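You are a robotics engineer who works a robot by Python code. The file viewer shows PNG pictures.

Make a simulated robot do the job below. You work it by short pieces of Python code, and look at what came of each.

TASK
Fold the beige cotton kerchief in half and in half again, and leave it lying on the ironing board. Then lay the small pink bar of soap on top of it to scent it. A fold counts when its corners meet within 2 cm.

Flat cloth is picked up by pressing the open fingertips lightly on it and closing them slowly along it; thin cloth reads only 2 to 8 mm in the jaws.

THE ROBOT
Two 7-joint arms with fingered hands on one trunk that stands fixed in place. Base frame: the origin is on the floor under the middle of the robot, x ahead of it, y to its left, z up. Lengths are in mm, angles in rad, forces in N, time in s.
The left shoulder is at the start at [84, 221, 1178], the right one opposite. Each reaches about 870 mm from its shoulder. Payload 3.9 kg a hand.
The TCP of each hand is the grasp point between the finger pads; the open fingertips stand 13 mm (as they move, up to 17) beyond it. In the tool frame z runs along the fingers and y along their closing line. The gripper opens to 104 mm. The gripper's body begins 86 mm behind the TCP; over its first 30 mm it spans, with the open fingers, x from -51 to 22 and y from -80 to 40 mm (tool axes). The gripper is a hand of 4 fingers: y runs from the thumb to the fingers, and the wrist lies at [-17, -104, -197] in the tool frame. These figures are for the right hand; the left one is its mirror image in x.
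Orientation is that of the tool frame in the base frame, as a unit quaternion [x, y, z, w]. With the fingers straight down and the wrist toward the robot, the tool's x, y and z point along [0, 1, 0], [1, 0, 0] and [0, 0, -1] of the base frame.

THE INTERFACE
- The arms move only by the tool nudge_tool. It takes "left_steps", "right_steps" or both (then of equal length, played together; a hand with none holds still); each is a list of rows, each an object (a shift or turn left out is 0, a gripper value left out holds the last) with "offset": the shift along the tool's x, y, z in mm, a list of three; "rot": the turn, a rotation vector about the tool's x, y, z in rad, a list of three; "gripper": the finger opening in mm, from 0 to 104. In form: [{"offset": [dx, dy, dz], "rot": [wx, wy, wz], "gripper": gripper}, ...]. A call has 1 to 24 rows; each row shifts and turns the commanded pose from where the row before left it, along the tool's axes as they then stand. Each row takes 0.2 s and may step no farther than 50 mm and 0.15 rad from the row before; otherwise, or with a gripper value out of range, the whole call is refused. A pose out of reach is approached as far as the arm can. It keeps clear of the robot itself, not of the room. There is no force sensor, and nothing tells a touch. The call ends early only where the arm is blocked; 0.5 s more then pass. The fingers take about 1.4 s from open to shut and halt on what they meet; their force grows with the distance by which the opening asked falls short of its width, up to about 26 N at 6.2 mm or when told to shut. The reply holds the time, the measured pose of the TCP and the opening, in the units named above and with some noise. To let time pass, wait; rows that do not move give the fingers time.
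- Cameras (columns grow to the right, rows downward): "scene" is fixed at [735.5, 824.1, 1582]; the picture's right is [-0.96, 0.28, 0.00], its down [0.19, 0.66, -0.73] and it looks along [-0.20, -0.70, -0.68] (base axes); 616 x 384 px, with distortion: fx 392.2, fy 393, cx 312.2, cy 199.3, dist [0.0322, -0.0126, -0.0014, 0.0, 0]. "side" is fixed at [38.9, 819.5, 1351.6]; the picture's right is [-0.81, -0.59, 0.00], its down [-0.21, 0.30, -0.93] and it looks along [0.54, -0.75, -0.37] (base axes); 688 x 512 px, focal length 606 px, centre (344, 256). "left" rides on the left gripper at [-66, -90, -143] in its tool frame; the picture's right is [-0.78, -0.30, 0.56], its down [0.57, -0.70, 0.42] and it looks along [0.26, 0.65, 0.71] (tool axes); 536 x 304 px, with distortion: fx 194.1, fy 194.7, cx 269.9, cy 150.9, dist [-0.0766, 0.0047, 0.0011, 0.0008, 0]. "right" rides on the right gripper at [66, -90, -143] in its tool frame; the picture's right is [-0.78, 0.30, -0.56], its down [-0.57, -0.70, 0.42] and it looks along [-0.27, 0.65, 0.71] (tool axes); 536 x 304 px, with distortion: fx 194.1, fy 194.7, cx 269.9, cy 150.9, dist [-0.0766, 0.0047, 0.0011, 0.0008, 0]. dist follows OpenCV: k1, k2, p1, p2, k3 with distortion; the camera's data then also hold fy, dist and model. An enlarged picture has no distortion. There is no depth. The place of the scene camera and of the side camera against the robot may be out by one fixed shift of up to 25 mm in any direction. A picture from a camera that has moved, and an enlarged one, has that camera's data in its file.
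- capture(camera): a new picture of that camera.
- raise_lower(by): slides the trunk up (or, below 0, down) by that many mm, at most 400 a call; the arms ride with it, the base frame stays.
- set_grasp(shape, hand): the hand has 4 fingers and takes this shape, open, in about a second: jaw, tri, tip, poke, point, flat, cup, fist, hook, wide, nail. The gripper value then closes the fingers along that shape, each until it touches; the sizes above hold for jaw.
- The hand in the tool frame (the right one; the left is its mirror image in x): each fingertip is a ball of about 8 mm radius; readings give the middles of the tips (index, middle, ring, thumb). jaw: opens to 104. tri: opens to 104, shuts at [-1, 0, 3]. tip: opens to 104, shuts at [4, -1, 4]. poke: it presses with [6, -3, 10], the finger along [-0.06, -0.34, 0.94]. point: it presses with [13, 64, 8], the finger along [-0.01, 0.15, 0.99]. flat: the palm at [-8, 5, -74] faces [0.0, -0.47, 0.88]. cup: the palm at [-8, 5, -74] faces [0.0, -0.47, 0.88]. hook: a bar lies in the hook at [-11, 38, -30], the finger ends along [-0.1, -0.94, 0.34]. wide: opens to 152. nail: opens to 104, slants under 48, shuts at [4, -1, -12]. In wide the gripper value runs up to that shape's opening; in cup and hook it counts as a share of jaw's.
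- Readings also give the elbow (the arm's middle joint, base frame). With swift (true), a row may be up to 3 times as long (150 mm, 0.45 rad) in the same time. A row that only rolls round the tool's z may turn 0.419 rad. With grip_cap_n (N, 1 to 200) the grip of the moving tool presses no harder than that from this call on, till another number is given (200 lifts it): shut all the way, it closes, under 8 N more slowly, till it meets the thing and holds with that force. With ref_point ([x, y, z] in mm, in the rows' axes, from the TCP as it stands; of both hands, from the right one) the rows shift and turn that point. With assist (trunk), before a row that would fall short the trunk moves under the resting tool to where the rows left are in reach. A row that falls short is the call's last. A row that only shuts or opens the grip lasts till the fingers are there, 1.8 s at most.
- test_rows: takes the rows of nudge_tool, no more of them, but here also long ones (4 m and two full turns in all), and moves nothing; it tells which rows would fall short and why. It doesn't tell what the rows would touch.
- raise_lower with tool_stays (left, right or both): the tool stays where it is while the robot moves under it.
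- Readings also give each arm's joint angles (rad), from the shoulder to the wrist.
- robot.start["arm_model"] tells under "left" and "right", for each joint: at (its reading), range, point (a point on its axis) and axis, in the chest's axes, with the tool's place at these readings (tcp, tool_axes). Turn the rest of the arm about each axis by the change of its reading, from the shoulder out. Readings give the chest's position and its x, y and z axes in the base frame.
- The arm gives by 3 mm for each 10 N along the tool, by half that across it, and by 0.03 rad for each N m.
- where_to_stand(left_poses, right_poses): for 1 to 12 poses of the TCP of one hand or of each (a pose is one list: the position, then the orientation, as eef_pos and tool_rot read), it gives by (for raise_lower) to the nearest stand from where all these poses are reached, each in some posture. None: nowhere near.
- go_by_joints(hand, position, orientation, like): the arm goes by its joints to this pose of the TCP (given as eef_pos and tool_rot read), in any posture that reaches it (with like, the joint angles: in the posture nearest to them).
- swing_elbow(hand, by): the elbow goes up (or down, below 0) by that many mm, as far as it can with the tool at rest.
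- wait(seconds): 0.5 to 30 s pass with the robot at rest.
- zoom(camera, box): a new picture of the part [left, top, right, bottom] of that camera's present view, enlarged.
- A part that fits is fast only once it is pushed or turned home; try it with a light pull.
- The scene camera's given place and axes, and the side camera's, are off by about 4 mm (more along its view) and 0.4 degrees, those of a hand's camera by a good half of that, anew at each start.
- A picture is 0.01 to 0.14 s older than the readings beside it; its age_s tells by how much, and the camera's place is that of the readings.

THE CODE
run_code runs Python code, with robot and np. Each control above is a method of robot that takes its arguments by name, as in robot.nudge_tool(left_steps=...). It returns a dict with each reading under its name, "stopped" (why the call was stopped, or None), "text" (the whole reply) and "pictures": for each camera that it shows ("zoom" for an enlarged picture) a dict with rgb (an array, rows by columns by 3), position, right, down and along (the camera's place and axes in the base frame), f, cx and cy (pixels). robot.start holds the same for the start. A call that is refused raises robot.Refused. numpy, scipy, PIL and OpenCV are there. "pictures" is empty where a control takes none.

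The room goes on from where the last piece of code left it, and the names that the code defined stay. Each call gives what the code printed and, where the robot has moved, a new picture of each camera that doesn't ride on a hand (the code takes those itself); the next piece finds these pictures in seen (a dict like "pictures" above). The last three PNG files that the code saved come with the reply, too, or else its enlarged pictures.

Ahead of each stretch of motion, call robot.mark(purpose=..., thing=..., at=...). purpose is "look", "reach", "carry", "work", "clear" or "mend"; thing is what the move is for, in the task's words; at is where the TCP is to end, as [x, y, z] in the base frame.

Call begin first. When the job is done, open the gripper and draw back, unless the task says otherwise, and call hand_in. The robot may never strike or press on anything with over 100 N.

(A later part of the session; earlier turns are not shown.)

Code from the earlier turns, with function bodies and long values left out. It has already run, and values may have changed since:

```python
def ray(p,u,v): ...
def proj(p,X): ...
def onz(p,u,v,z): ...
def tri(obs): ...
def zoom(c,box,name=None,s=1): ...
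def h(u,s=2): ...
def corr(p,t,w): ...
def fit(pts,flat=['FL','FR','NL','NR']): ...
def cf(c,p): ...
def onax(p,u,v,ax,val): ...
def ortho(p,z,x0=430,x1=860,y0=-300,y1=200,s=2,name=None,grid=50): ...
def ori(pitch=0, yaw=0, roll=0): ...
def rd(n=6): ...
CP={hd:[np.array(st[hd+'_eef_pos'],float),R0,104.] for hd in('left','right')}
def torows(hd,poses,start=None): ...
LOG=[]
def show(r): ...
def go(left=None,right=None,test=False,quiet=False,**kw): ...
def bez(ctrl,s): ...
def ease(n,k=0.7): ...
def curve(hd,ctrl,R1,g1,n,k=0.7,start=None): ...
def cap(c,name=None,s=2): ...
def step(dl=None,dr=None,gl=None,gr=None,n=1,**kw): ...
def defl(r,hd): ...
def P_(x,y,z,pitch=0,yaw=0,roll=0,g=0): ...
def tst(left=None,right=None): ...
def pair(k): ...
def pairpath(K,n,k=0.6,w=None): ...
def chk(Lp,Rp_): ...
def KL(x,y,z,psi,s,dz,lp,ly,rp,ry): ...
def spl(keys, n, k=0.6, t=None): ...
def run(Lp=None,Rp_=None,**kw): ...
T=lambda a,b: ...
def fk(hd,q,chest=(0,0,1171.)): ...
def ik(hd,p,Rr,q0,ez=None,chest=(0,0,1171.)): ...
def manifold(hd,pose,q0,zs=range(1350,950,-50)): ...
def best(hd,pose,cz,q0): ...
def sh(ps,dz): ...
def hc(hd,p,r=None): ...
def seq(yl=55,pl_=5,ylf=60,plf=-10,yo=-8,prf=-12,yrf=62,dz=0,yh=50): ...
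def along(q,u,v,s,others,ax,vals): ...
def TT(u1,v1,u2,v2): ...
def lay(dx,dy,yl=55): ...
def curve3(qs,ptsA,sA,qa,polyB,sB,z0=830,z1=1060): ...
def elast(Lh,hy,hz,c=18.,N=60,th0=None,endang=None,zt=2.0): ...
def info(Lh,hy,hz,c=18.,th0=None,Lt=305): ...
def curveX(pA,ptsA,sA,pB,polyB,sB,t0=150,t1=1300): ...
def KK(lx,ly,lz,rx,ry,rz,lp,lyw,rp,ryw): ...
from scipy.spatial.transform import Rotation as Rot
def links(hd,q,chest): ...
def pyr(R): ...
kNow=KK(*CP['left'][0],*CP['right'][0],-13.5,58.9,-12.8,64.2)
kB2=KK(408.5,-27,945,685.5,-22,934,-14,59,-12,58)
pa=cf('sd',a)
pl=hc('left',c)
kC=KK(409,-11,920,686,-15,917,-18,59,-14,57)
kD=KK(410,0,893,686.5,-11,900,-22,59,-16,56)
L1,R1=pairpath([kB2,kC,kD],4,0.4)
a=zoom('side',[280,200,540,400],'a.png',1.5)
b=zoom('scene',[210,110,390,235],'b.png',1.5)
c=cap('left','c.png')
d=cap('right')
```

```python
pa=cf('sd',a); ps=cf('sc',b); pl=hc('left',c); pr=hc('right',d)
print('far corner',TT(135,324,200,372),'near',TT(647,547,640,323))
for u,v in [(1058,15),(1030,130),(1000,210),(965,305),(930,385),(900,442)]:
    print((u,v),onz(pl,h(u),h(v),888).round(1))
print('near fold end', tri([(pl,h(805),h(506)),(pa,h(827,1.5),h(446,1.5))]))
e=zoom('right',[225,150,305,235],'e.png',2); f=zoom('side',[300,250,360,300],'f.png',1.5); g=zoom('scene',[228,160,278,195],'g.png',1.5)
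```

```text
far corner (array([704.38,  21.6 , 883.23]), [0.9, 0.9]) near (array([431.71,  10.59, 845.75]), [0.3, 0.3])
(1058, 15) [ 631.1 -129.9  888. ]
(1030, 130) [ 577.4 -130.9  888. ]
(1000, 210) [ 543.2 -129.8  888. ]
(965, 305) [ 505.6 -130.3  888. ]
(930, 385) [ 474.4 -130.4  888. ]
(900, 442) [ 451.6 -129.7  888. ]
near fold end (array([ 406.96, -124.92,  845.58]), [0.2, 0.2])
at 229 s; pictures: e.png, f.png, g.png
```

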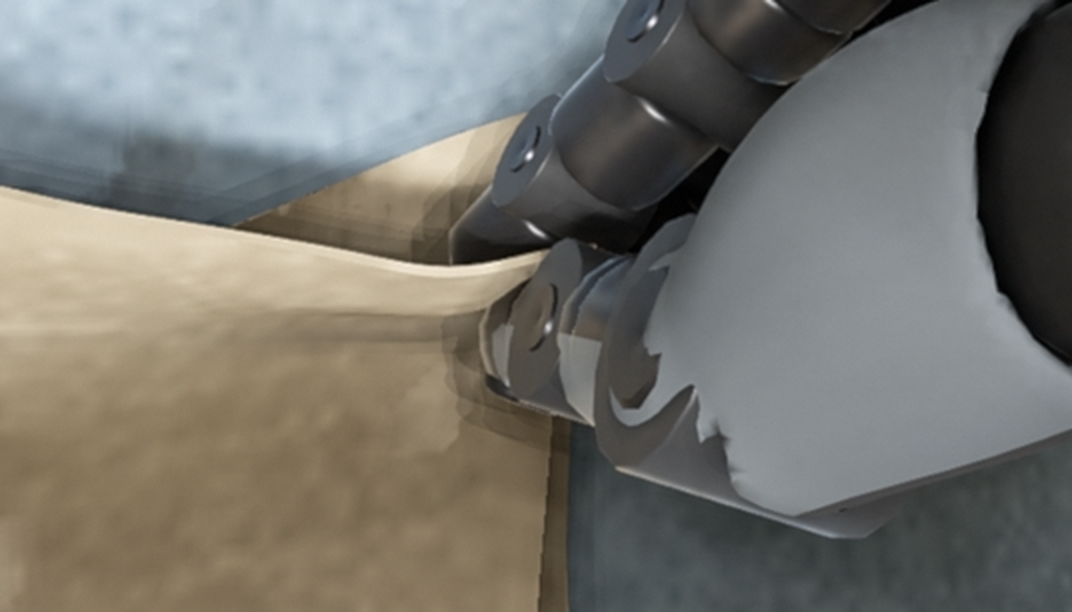

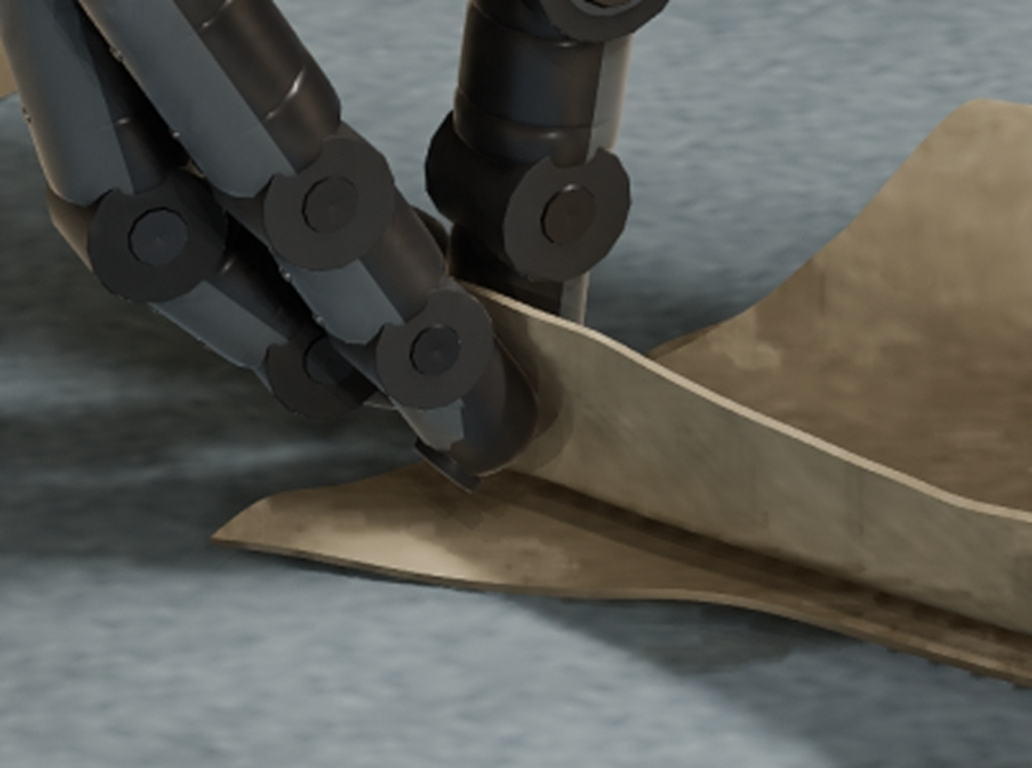

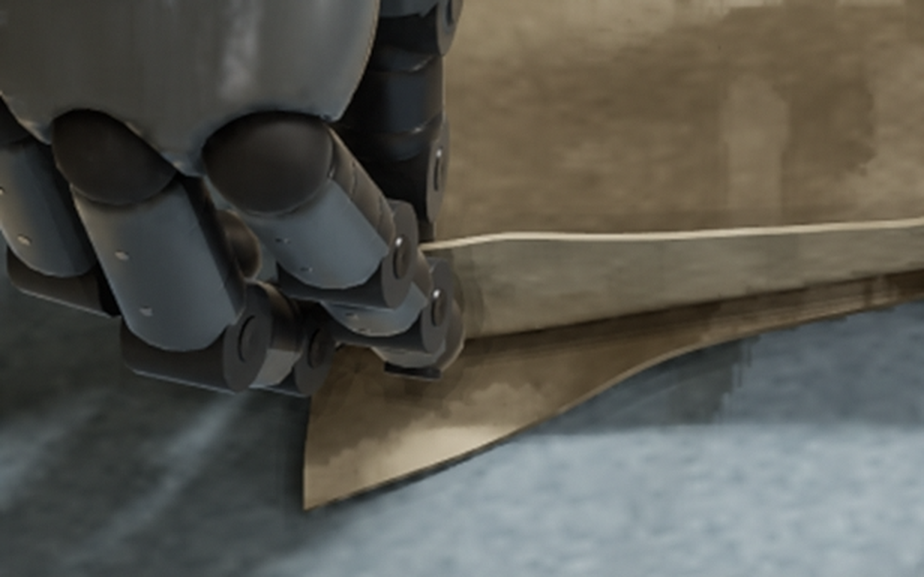

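```python
robot.mark(purpose='clear',thing='beige cotton kerchief',at=[668,8,965])
Rr=[P_(686.5,-10,902,-16,56,0,14),P_(686.5,-7,905,-15,56,0,28),P_(686.5,-2,908,-14,56,0,42),P_(686,4,912,-12,56,0,52),P_(685,9,922,-10,55,0,56),P_(680,11,942,-6,53,0,56),P_(668,8,965,0,50,0,56)]
Ll=[P_(409,1,894,-22,59,0,14),P_(407,3,897,-21,59,0,28),P_(405,6,901,-19,58,0,42),P_(402,10,906,-16,57,0,52),P_(398,15,918,-12,54,0,56),P_(393,24,938,-6,50,0,56),P_(388,36,960,0,45,0,56)]
r=run(Ll,Rr)
a=zoom('side',[280,200,540,400],'a.png',1.5); b=zoom('scene',[210,110,390,235],'b.png',1.5); c=cap('left','c.png'); d=cap('right')
```

```text
left p [386.4  37.8 959.4] err [-1.6  1.8 -0.6] rot err mrad [0.   0.   1.36] gap 55.6 elbow [359.8, 241.0, 1381.2]
   tips [[-9.8, 35.2, 4.2], [11.6, 36.3, 3.2], [32.7, 36.2, 0.6], [0.8, -36.2, 3.6]] tipz [955.2 956.2 958.8 955.8] j [1.92, 0.58, -2.0, 2.38, 1.26, -1.48, 2.97]
right p [667.4  11.6 965.2] err [-0.6  3.6  0.2] rot err mrad [-2.56 -1.2   0.25] gap 55.0 elbow [371.0, -276.5, 1314.2]
   tips [[9.7, 35.9, 3.5], [-10.7, 35.8, 4.2], [-32.8, 34.4, 0.0], [0.0, -37.5, 3.3]] tipz [961.63 960.98 965.24 961.94] j [1.68, 0.62, -2.11, 1.14, -0.52, 0.39, 2.49]
t 231.9 stopped None chest [0.5, 0.1, 1257.3]
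at 232 s; pictures: scene, side, a.png, b.png, c.png
```

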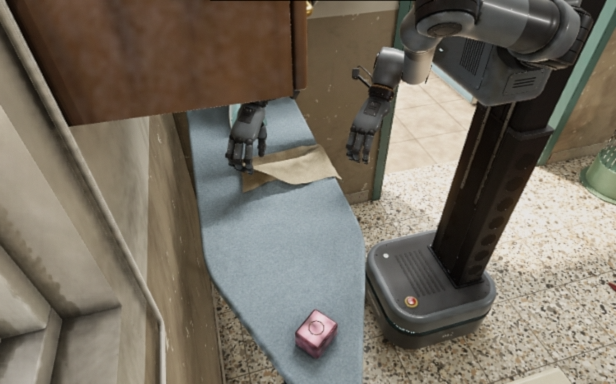

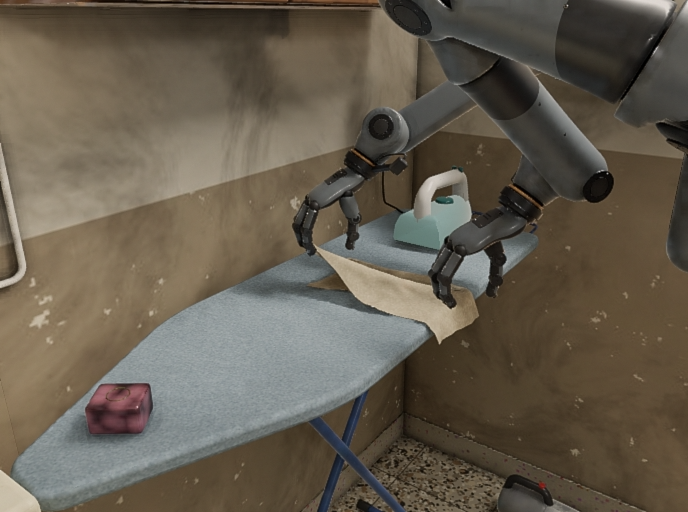

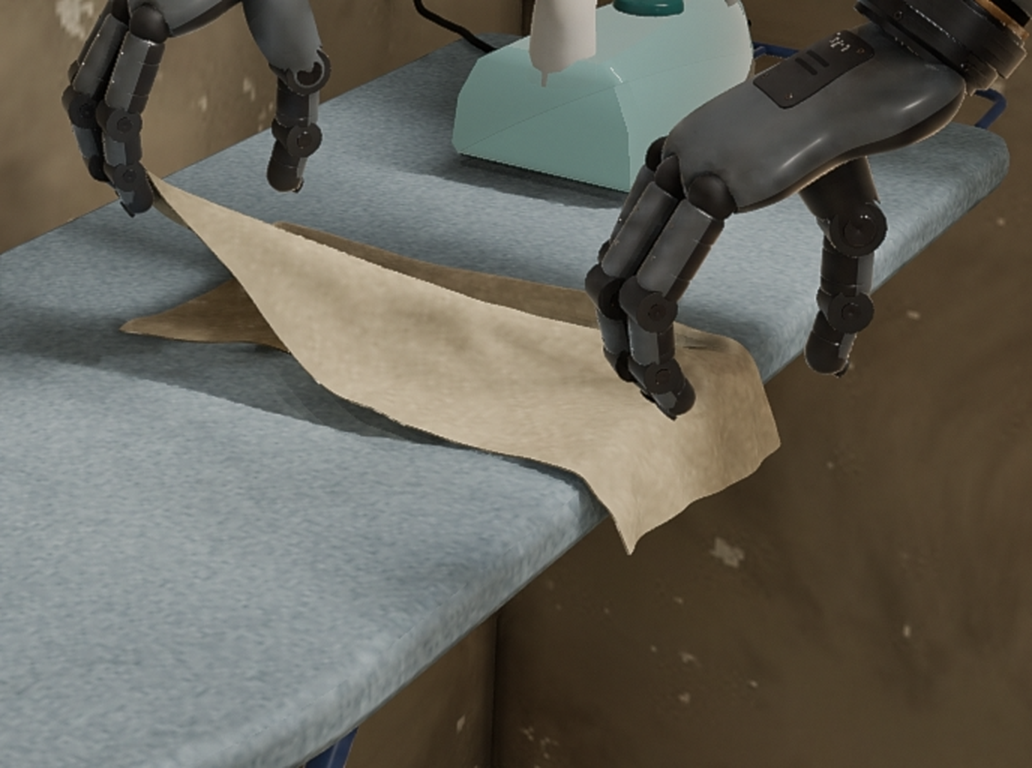

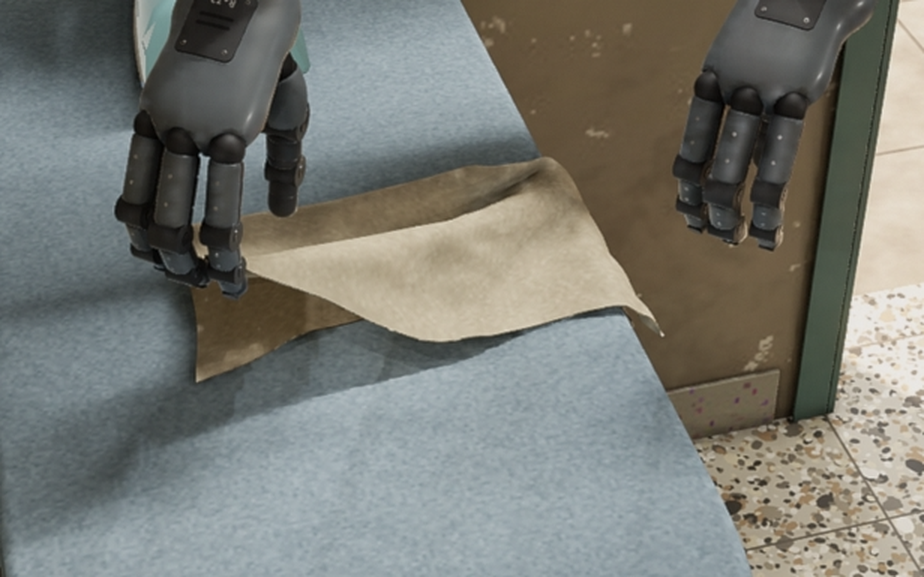

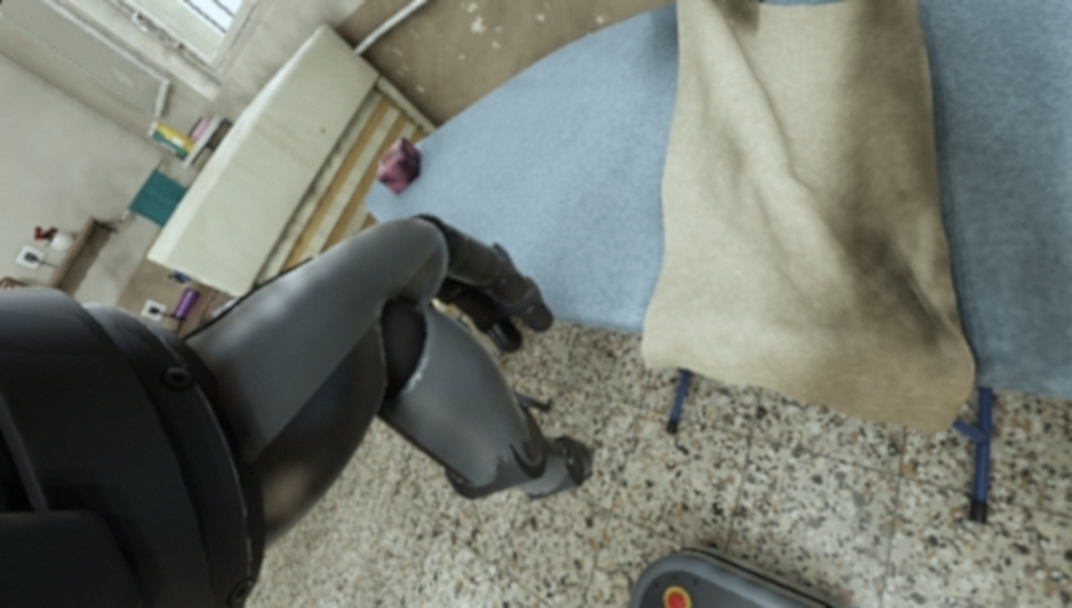

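```python
e=zoom('right',[215,120,315,200],'e.png',2); f=zoom('side',[290,215,370,300],'f.png',1.5); g=cap('right','g.png')
```

```text
at 232 s; pictures: e.png, f.png, g.png
```

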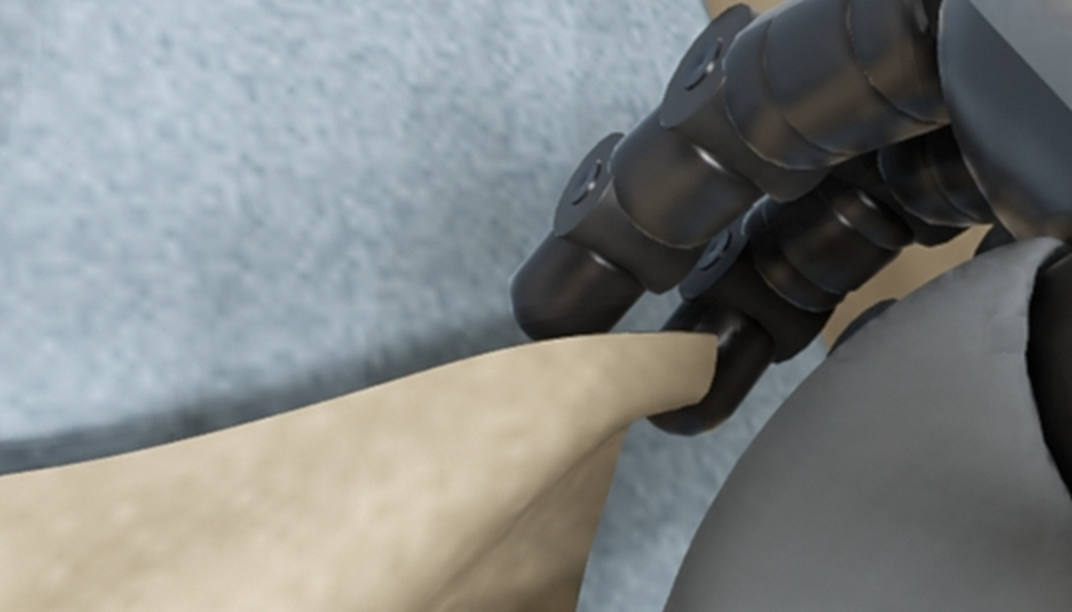

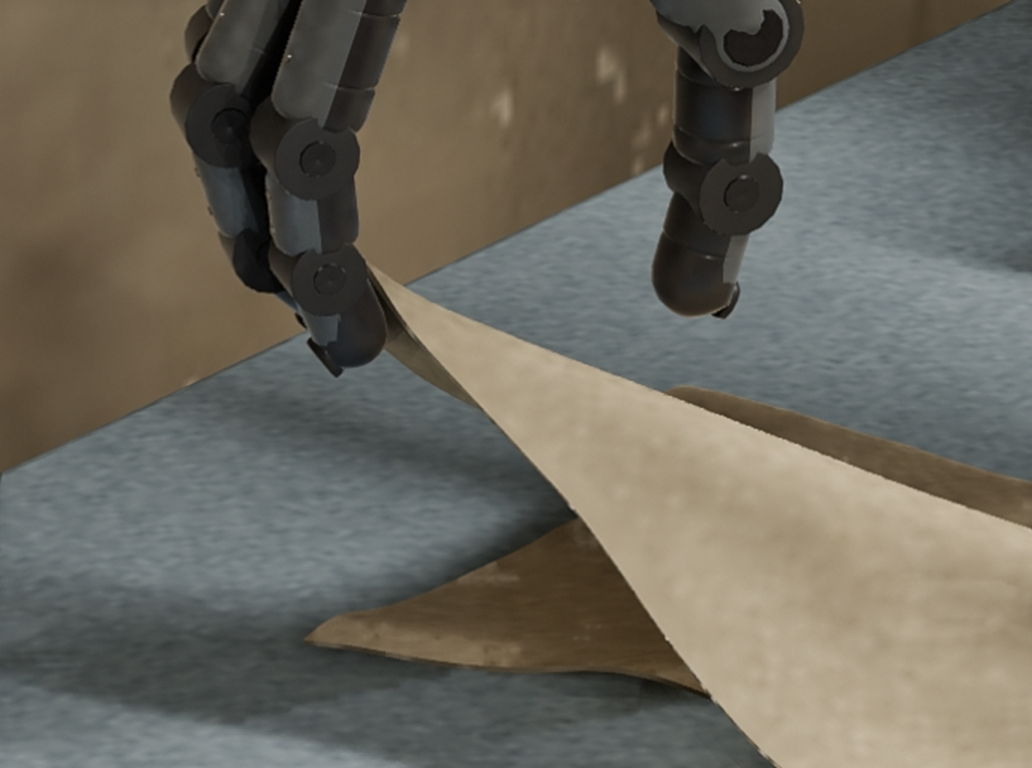

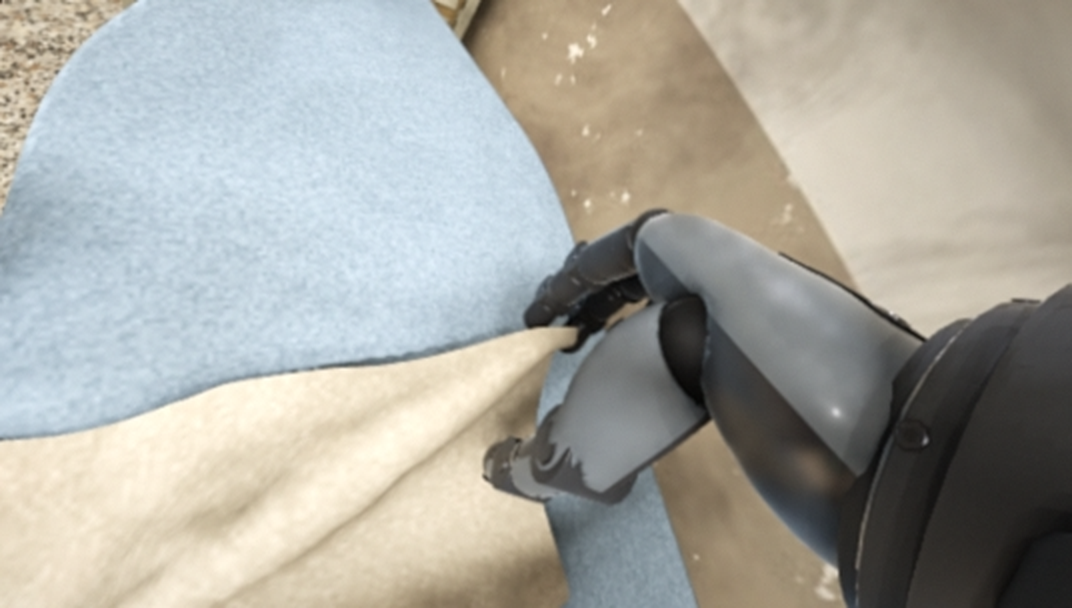

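```python
pa=cf('sd',a); ps=cf('sc',b); pl=hc('left',c); pr=hc('right',g)
print('Bf',TT(121,328,196,382),'Tn',TT(631,554,662,336))
print('near fold end',tri([(pl,h(945),h(433)),(pa,h(781,1.5),h(445,1.5))]))
for u,v in [(918,10),(930,80),(936,160),(945,240),(958,310),(973,360)]:
    print((u,v),onz(pl,h(u),h(v),888).round(1))
for u,v in [(245,214),(330,200),(400,183),(465,166),(545,157)]:
    print('sc',(u,v),onz(ps,h(u,1.5),h(v,1.5),895).round(1))
print('far fold end', onz(pa,h(280,1.5),h(222,1.5),895))
for u,v in [(645,335),(662,260),(662,190),(678,90)]:
    print('top edge',(u,v),onz(pl,h(u),h(v),885).round(1))
pe=hc('right',e); pf=cf('sd',f)
Rr_=Rot.from_quat(LOG[-1]['right_tool_rot']);p_=np.array(LOG[-1]['right_eef_pos'])
print([ (p_+Rr_.apply(t)).round(1) for t in LOG[-1]['right_fingertips']])
e2=zoom('right',[265,150,305,185],'e2.png',2); f2=zoom('scene',[228,140,278,185],'f2.png',1.5); g2=zoom('side',[420,290,500,355],'g2.png',1.5)
```

```text
Bf (array([707.82,  28.34, 882.49]), [1.1, 1.1]) Tn (array([426.86,  36.31, 855.55]), [0.7, 0.7])
near fold end (array([ 428.17, -122.09,  840.79]), [0.4, 0.4])
(918, 10) [ 692.1 -104.8  888. ]
(930, 80) [ 622.  -107.8  888. ]
(936, 160) [ 560.  -108.5  888. ]
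(945, 240) [ 510.  -111.5  888. ]
(958, 310) [ 473.4 -116.4  888. ]
(973, 360) [ 450.7 -122.1  888. ]
sc (245, 214) [ 655.1 -103.1  895. ]
sc (330, 200) [ 601.2 -102.6  895. ]
sc (400, 183) [ 554.6 -107.9  895. ]
sc (465, 166) [ 510.1 -114.2  895. ]
sc (545, 157) [ 457.7 -109.3  895. ]
far fold end [ 708.37 -106.16  895.  ]
top edge (645, 335) [440.8  29.8 885. ]
top edge (662, 260) [495.1  32.6 885. ]
top edge (662, 190) [555.1  47.7 885. ]
top edge (678, 90) [663.9  59.5 885. ]
[array([683. ,  45.3, 961.6]), array([698.6,  32.1, 961. ]), array([714.6,  16.9, 965.2]), array([643.3, -17.1, 961.9])]
at 232 s; pictures: e2.png, f2.png, g2.png
```

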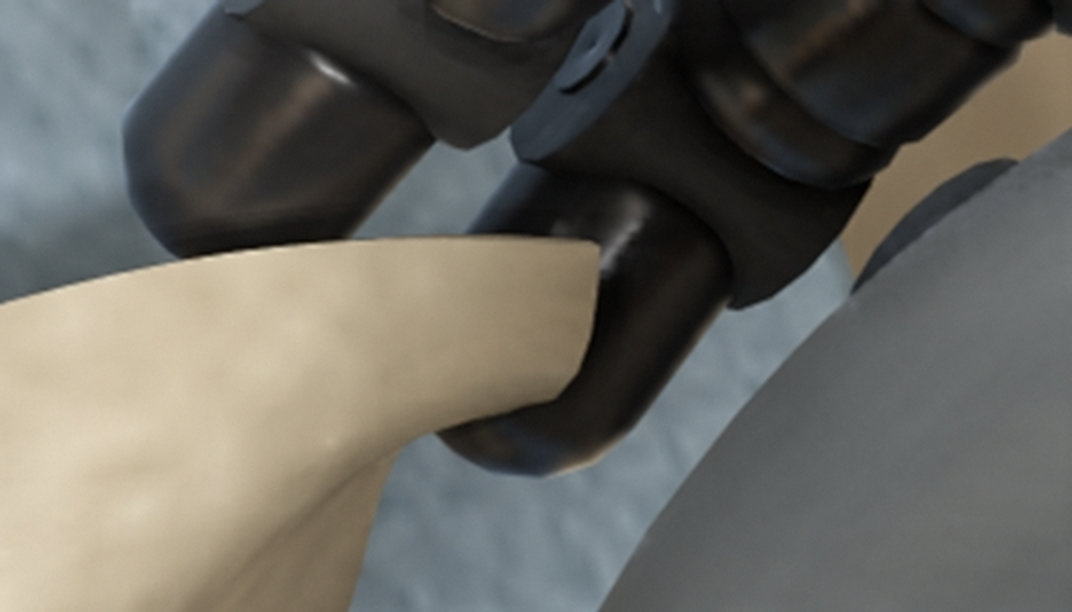

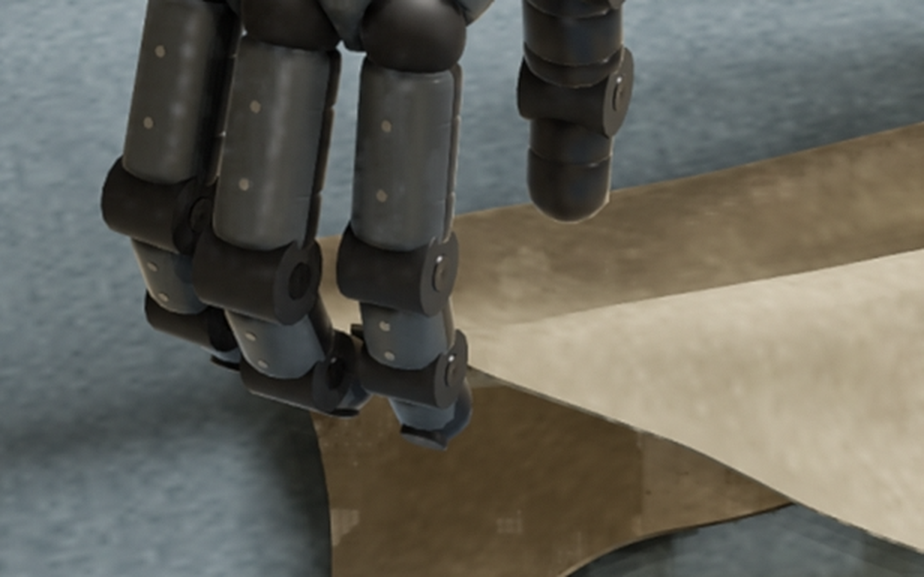

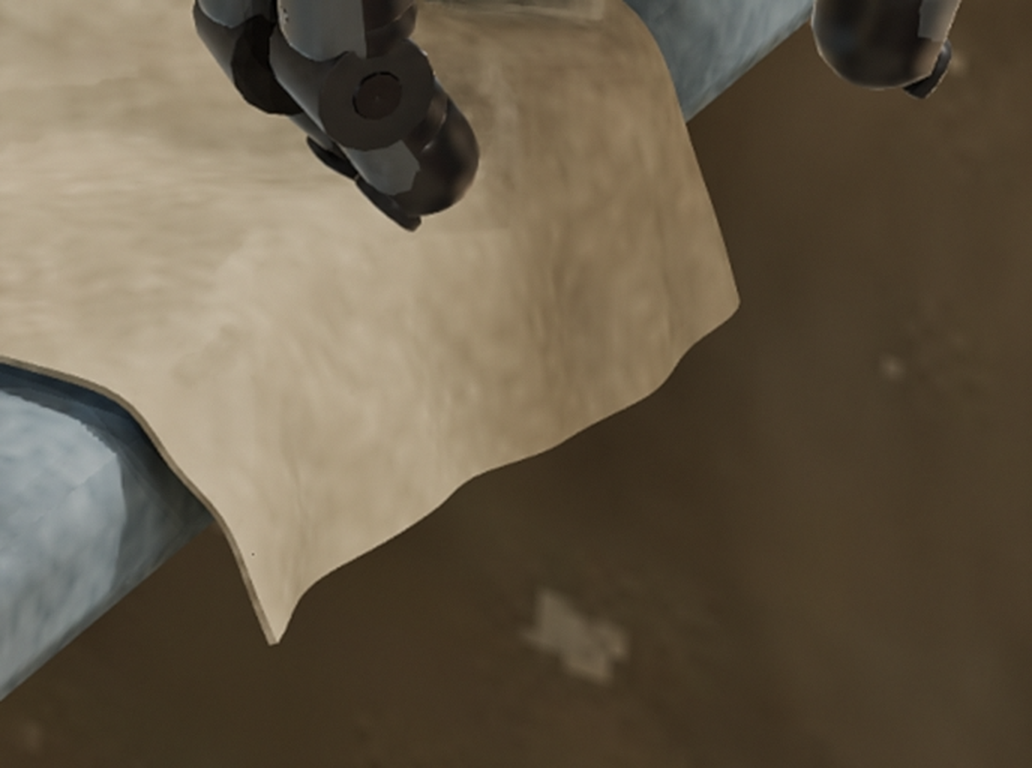

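```python
def tcp_for(hand,which,P,R,g):
    # TCP so that the thumb (or index/middle) tip centre is at P
    sx=-1 if hand=='left' else 1
    t={'thumb':(0,-(g/2+8.5),3.3),'index':(sx*(7+g*0.05),g/2+8,3.8),'middle':(-sx*11,g/2+8,3.8)}[which]
    return np.array(P,float)-R.apply(t)
Rg=ori(75,-50)
pre=tcp_for('left','thumb',(404,66,836),Rg,60); print(pre)
keys=[(388,36,960,0,45,0,56),(380,60,955,12,22,0,58),(378,78,932,32,-5,0,60),(388,78,898,55,-32,0,60),(*pre,75,-50,0,60)]
Lp=spl(keys,20,0.4,t=[0,.22,.47,.75,1])
tst(Lp,None)
```

```text
[408.36  60.81 874.04]
every row is in reach
at 232 s; pictures: scene, side
```

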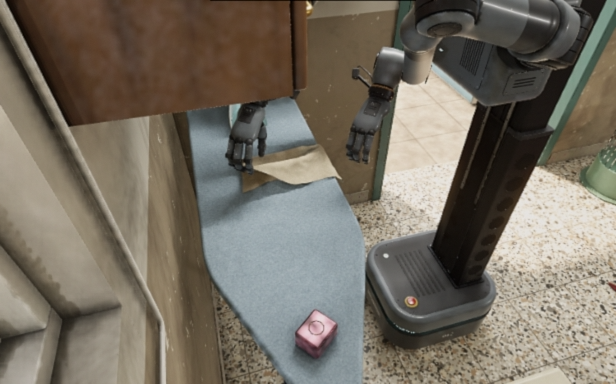

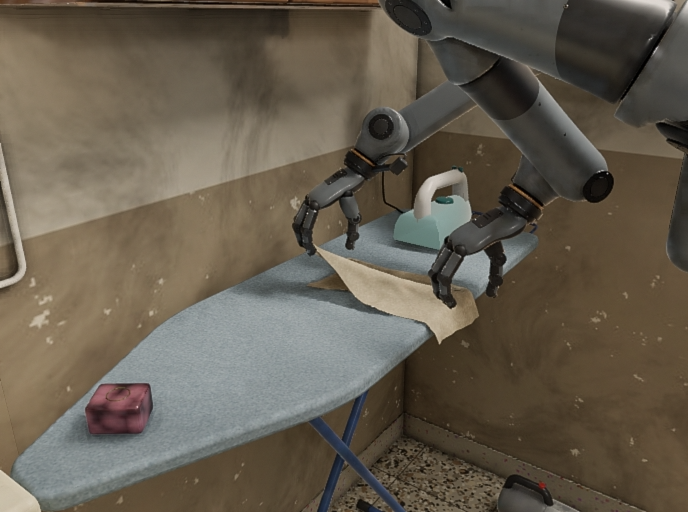

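```python
def RX(a,R): return Rot.from_euler('x',a,degrees=True)*R
Lp8=spl(keys,9,0.0,t=[0,.22,.47,.75,1])
for th in (35,50):
    more=[(np.array([433,29,890.]),Rg,0),(np.array([415,-10,950.]),RX(th*.4,Rg),0),(np.array([405,-80,1010.]),RX(th*.8,Rg),0),(np.array([403,-145,1010.]),RX(th,Rg),0),(np.array([403,-88,985.]),RX(th,Rg),0),(np.array([408,-22,944.]),RX(th*.5,Rg),0),(np.array([410,10,893.]),Rg,0)]
    tst(Lp8+more,None)
```

```text
every row is in reach
every row is in reach
at 232 s; pictures: scene, side
```

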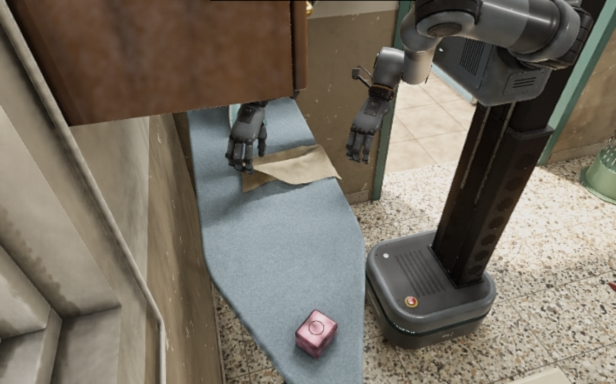

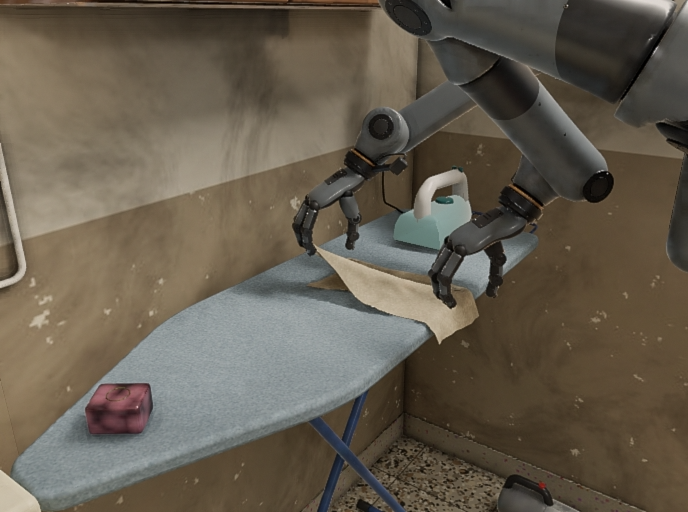

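```python
robot.mark(purpose='mend',thing='beige cotton kerchief',at=[408,61,874])
r=run(Lp,None)
a=zoom('side',[400,270,520,370],'a.png',1.5); b=zoom('scene',[300,140,380,200],'b.png',1.5); c=cap('left','c.png')
```

```text
left p [409.1  61.8 873.7] err [ 0.74  0.99 -0.34] rot err mrad [ 1.08 -0.99 -2.49] gap 58.5 elbow [279.9, 391.0, 1135.0]
   tips [[-11.0, 36.7, 3.3], [10.8, 37.7, 3.9], [32.8, 38.3, 0.7], [-0.1, -39.6, 2.6]] tipz [908.28 909.12 910.56 834.78] j [0.89, 0.83, -2.13, 1.44, -1.77, -1.57, 2.95]
right p [667.4  11.4 965.5] err [-0.6  3.4  0.5] rot err mrad [-2.56 -1.2   0.25] gap 55.0 elbow [374.1, -276.8, 1311.9]
   tips [[9.7, 35.9, 3.5], [-10.7, 35.8, 4.2], [-32.8, 34.4, 0.0], [0.0, -37.5, 3.3]] tipz [961.93 961.28 965.54 962.24] j [1.69, 0.63, -2.12, 1.14, -0.51, 0.39, 2.48]
t 237.0 stopped None chest [1.0, 1.2, 1255.1]
at 237 s; pictures: scene, side, a.png, b.png, c.png
```

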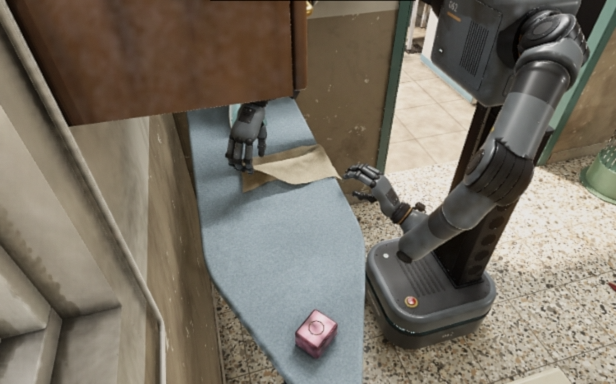

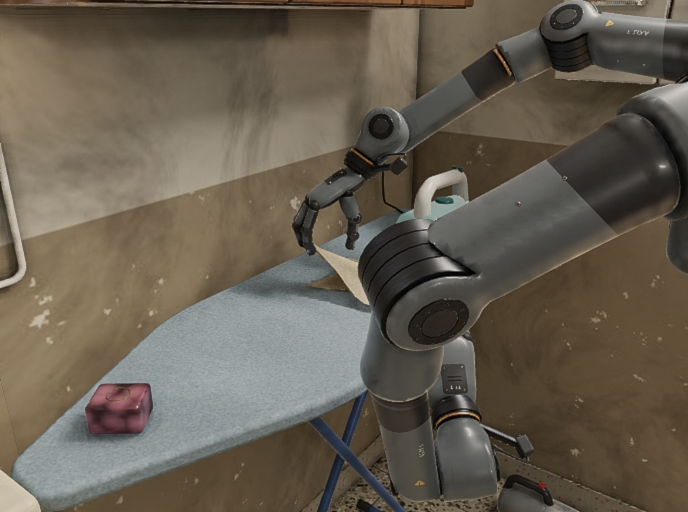

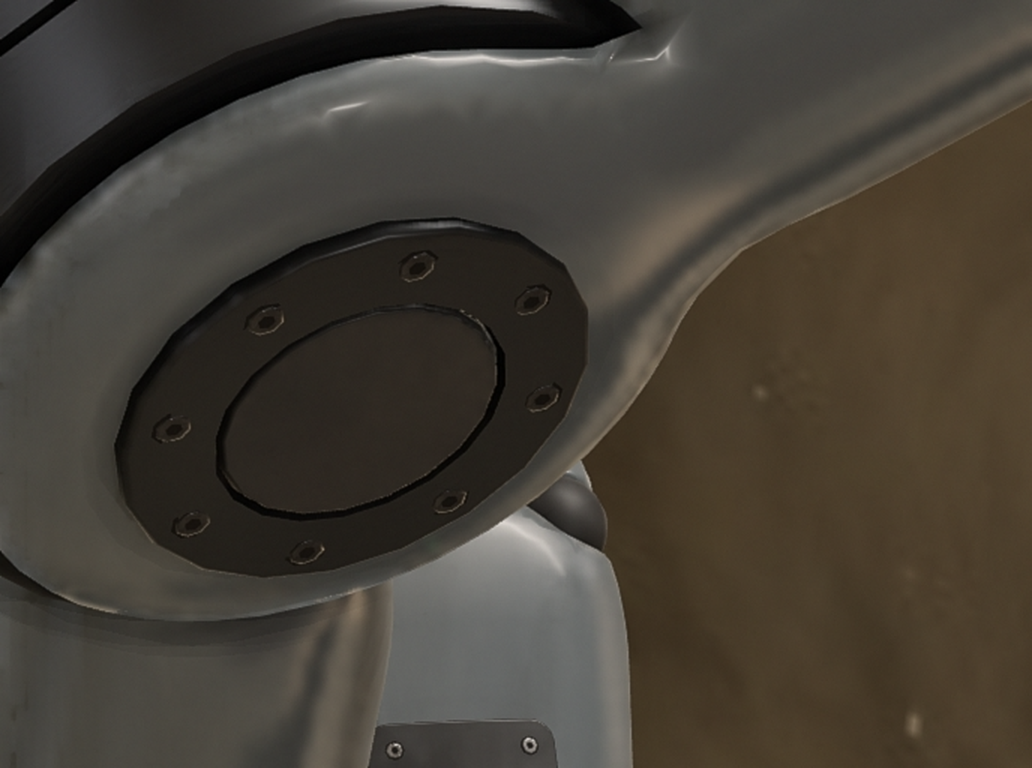

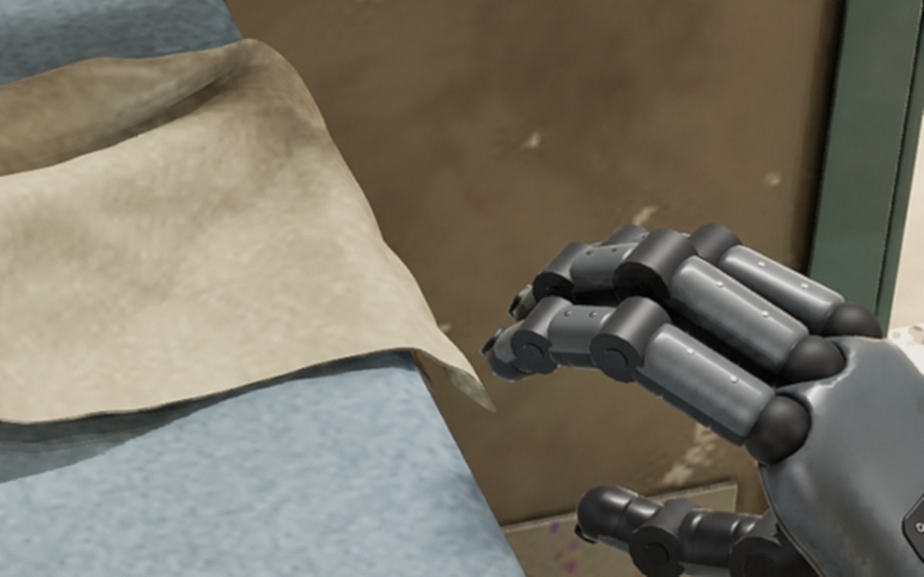

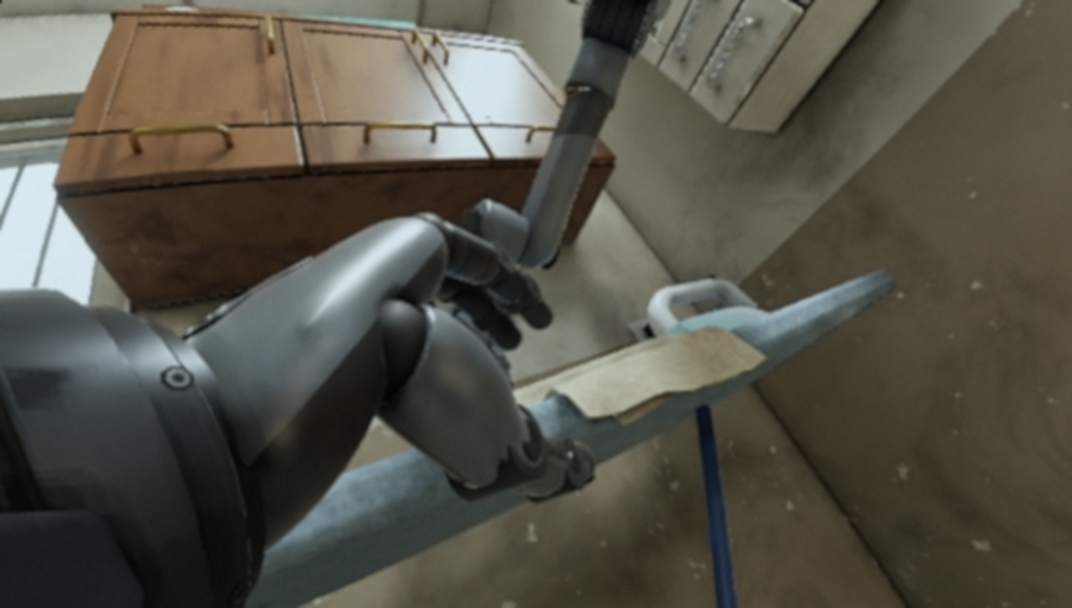

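```python
e=zoom('left',[255,165,355,225],'e.png',2); f=zoom('scene',[325,165,355,190],'f.png',1)
```

```text
at 237 s; pictures: e.png, f.png
```

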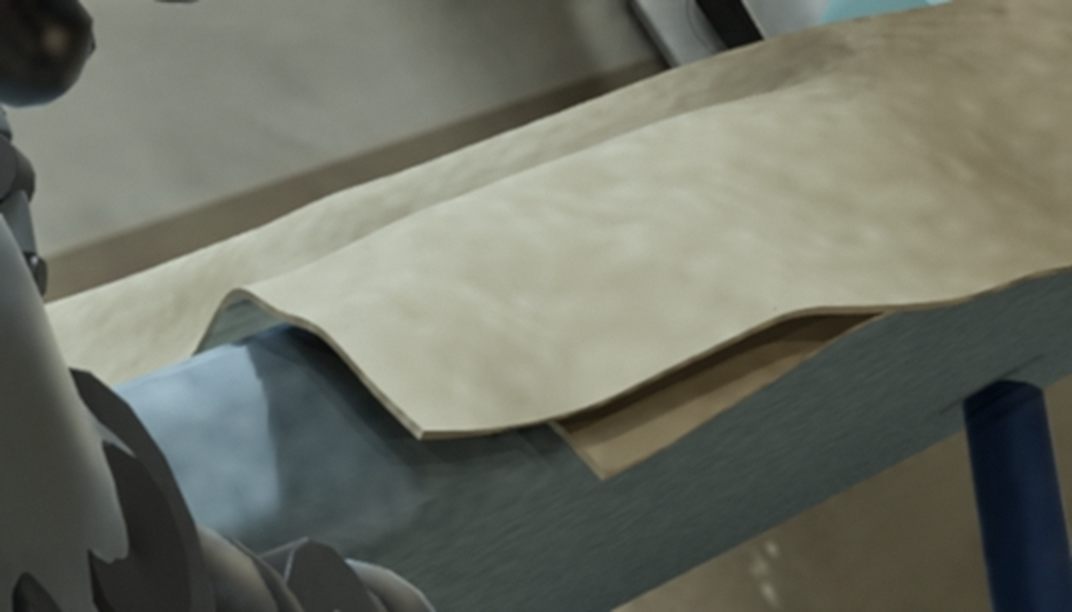

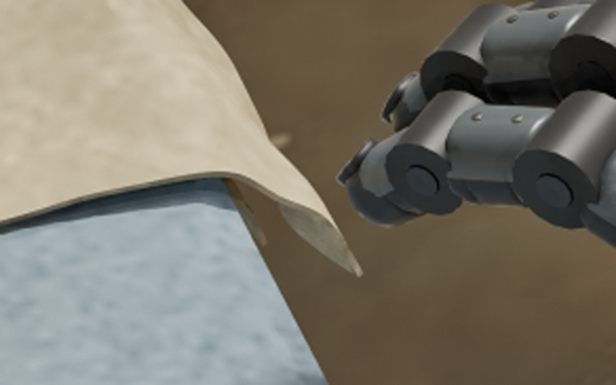

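```python
pe=hc('left',e); pf=cf('sc',f); pl=hc('left',c); ps=cf('sc',b)
print('Tn',tri([(pe,h(421),h(437)),(pf,361,277)]))
print('Bn',tri([(pe,h(604),h(479)),(pf,266,246)]))
print('top edge crest',tri([(pe,h(243),h(291)),(pf,228,174)]))
print('edge kink',tri([(pe,h(322),h(330)),(pf,278,198)]))
for u,v in [(550,420),(800,311),(960,300),(1070,268)]: print(onax(pe,h(u),h(v),0,428).round(1))
for u,v in [(720,412),(880,316)]: print('low',onax(pe,h(u),h(v),0,437).round(1))
print('fold end',onax(pl,h(766),h(358),0,428))
```

```text
Tn (array([426.48,  37.25, 854.06]), [0.4, 0.4])
Bn (array([436.07,  12.99, 843.94]), [0.4, 0.4])
top edge crest (array([452.3 ,  34.22, 882.26]), [0.3, 0.3])
edge kink (array([441.94,  32.58, 872.29]), [0.8, 0.8])
[428.   21.3 850.4]
[428.  -17.2 850.3]
[428. -40. 844.]
[428.  -59.3 841.9]
low [437.   -6.4 844.9]
low [437.  -36.1 847.3]
fold end [ 428.   -117.94  842.14]
at 237 s; pictures: none, as the robot has not moved
```

```python
robot.mark(purpose='mend',thing='beige cotton kerchief',at=[428,30,892])
Lp=[]
for P,g in [((412,56,835),60),((423,43,833),60),((432,32,835),60),((434,28.5,843),52),((433,28,853),42),((431,28,863),32),((430,28,872),22),((429,28,879),12),((429,28,882),5),((429,28,883),0),((429,28,883),0)]:
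    Lp.append((tcp_for('left','thumb',P,Rg,g),Rg,g))
Rr=[P_(668,8,965,0,50,0,g) for g in (56,56,56,46,36,26,16,8,4,0,0)]
print([l[0].round(0) for l in Lp])
r=run(Lp,Rr,grip_cap_n=8)
a=zoom('left',[240,155,340,215],'a.png',2); b=zoom('scene',[300,140,380,200],'b.png',1.5); c=zoom('right',[215,140,315,220],'c.png',2)
```

```text
[array([416.,  51., 873.]), array([427.,  38., 871.]), array([436.,  27., 873.]), array([438.,  24., 877.]), array([436.,  25., 882.]), array([433.,  26., 888.]), array([431.,  27., 892.]), array([429.,  28., 894.]), array([429.,  28., 893.]), array([428.,  29., 892.]), array([428.,  29., 892.])]
left p [427.9  31.1 891.2] err [-0.47  2.34 -0.86] rot err mrad [ 1.21 -1.34  0.15] gap 0.1 elbow [292.0, 385.6, 1132.9]
   tips [[-6.5, 5.1, 5.1], [11.6, 4.3, 5.5], [28.8, 1.3, 0.3], [-0.1, -6.8, 3.2]] tipz [894.79 893.95 892.43 883.8 ] j [0.93, 0.81, -2.09, 1.47, -1.74, -1.5, 2.92]
right p [667.6  10.6 964.6] err [-0.4  2.6 -0.4] rot err mrad [-2.56 -1.2   0.25] gap 0.0 elbow [370.2, -275.6, 1314.5]
   tips [[6.6, 3.4, 5.3], [-11.0, 4.1, 4.9], [-29.7, -0.5, 0.3], [-1.8, -7.5, 4.3]] tipz [959.28 959.72 964.38 960.31] j [1.68, 0.62, -2.12, 1.14, -0.51, 0.39, 2.48]
t 240.4 stopped None chest [0.9, 1.3, 1255.1]
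at 241 s; pictures: scene, side, a.png, b.png, c.png
```

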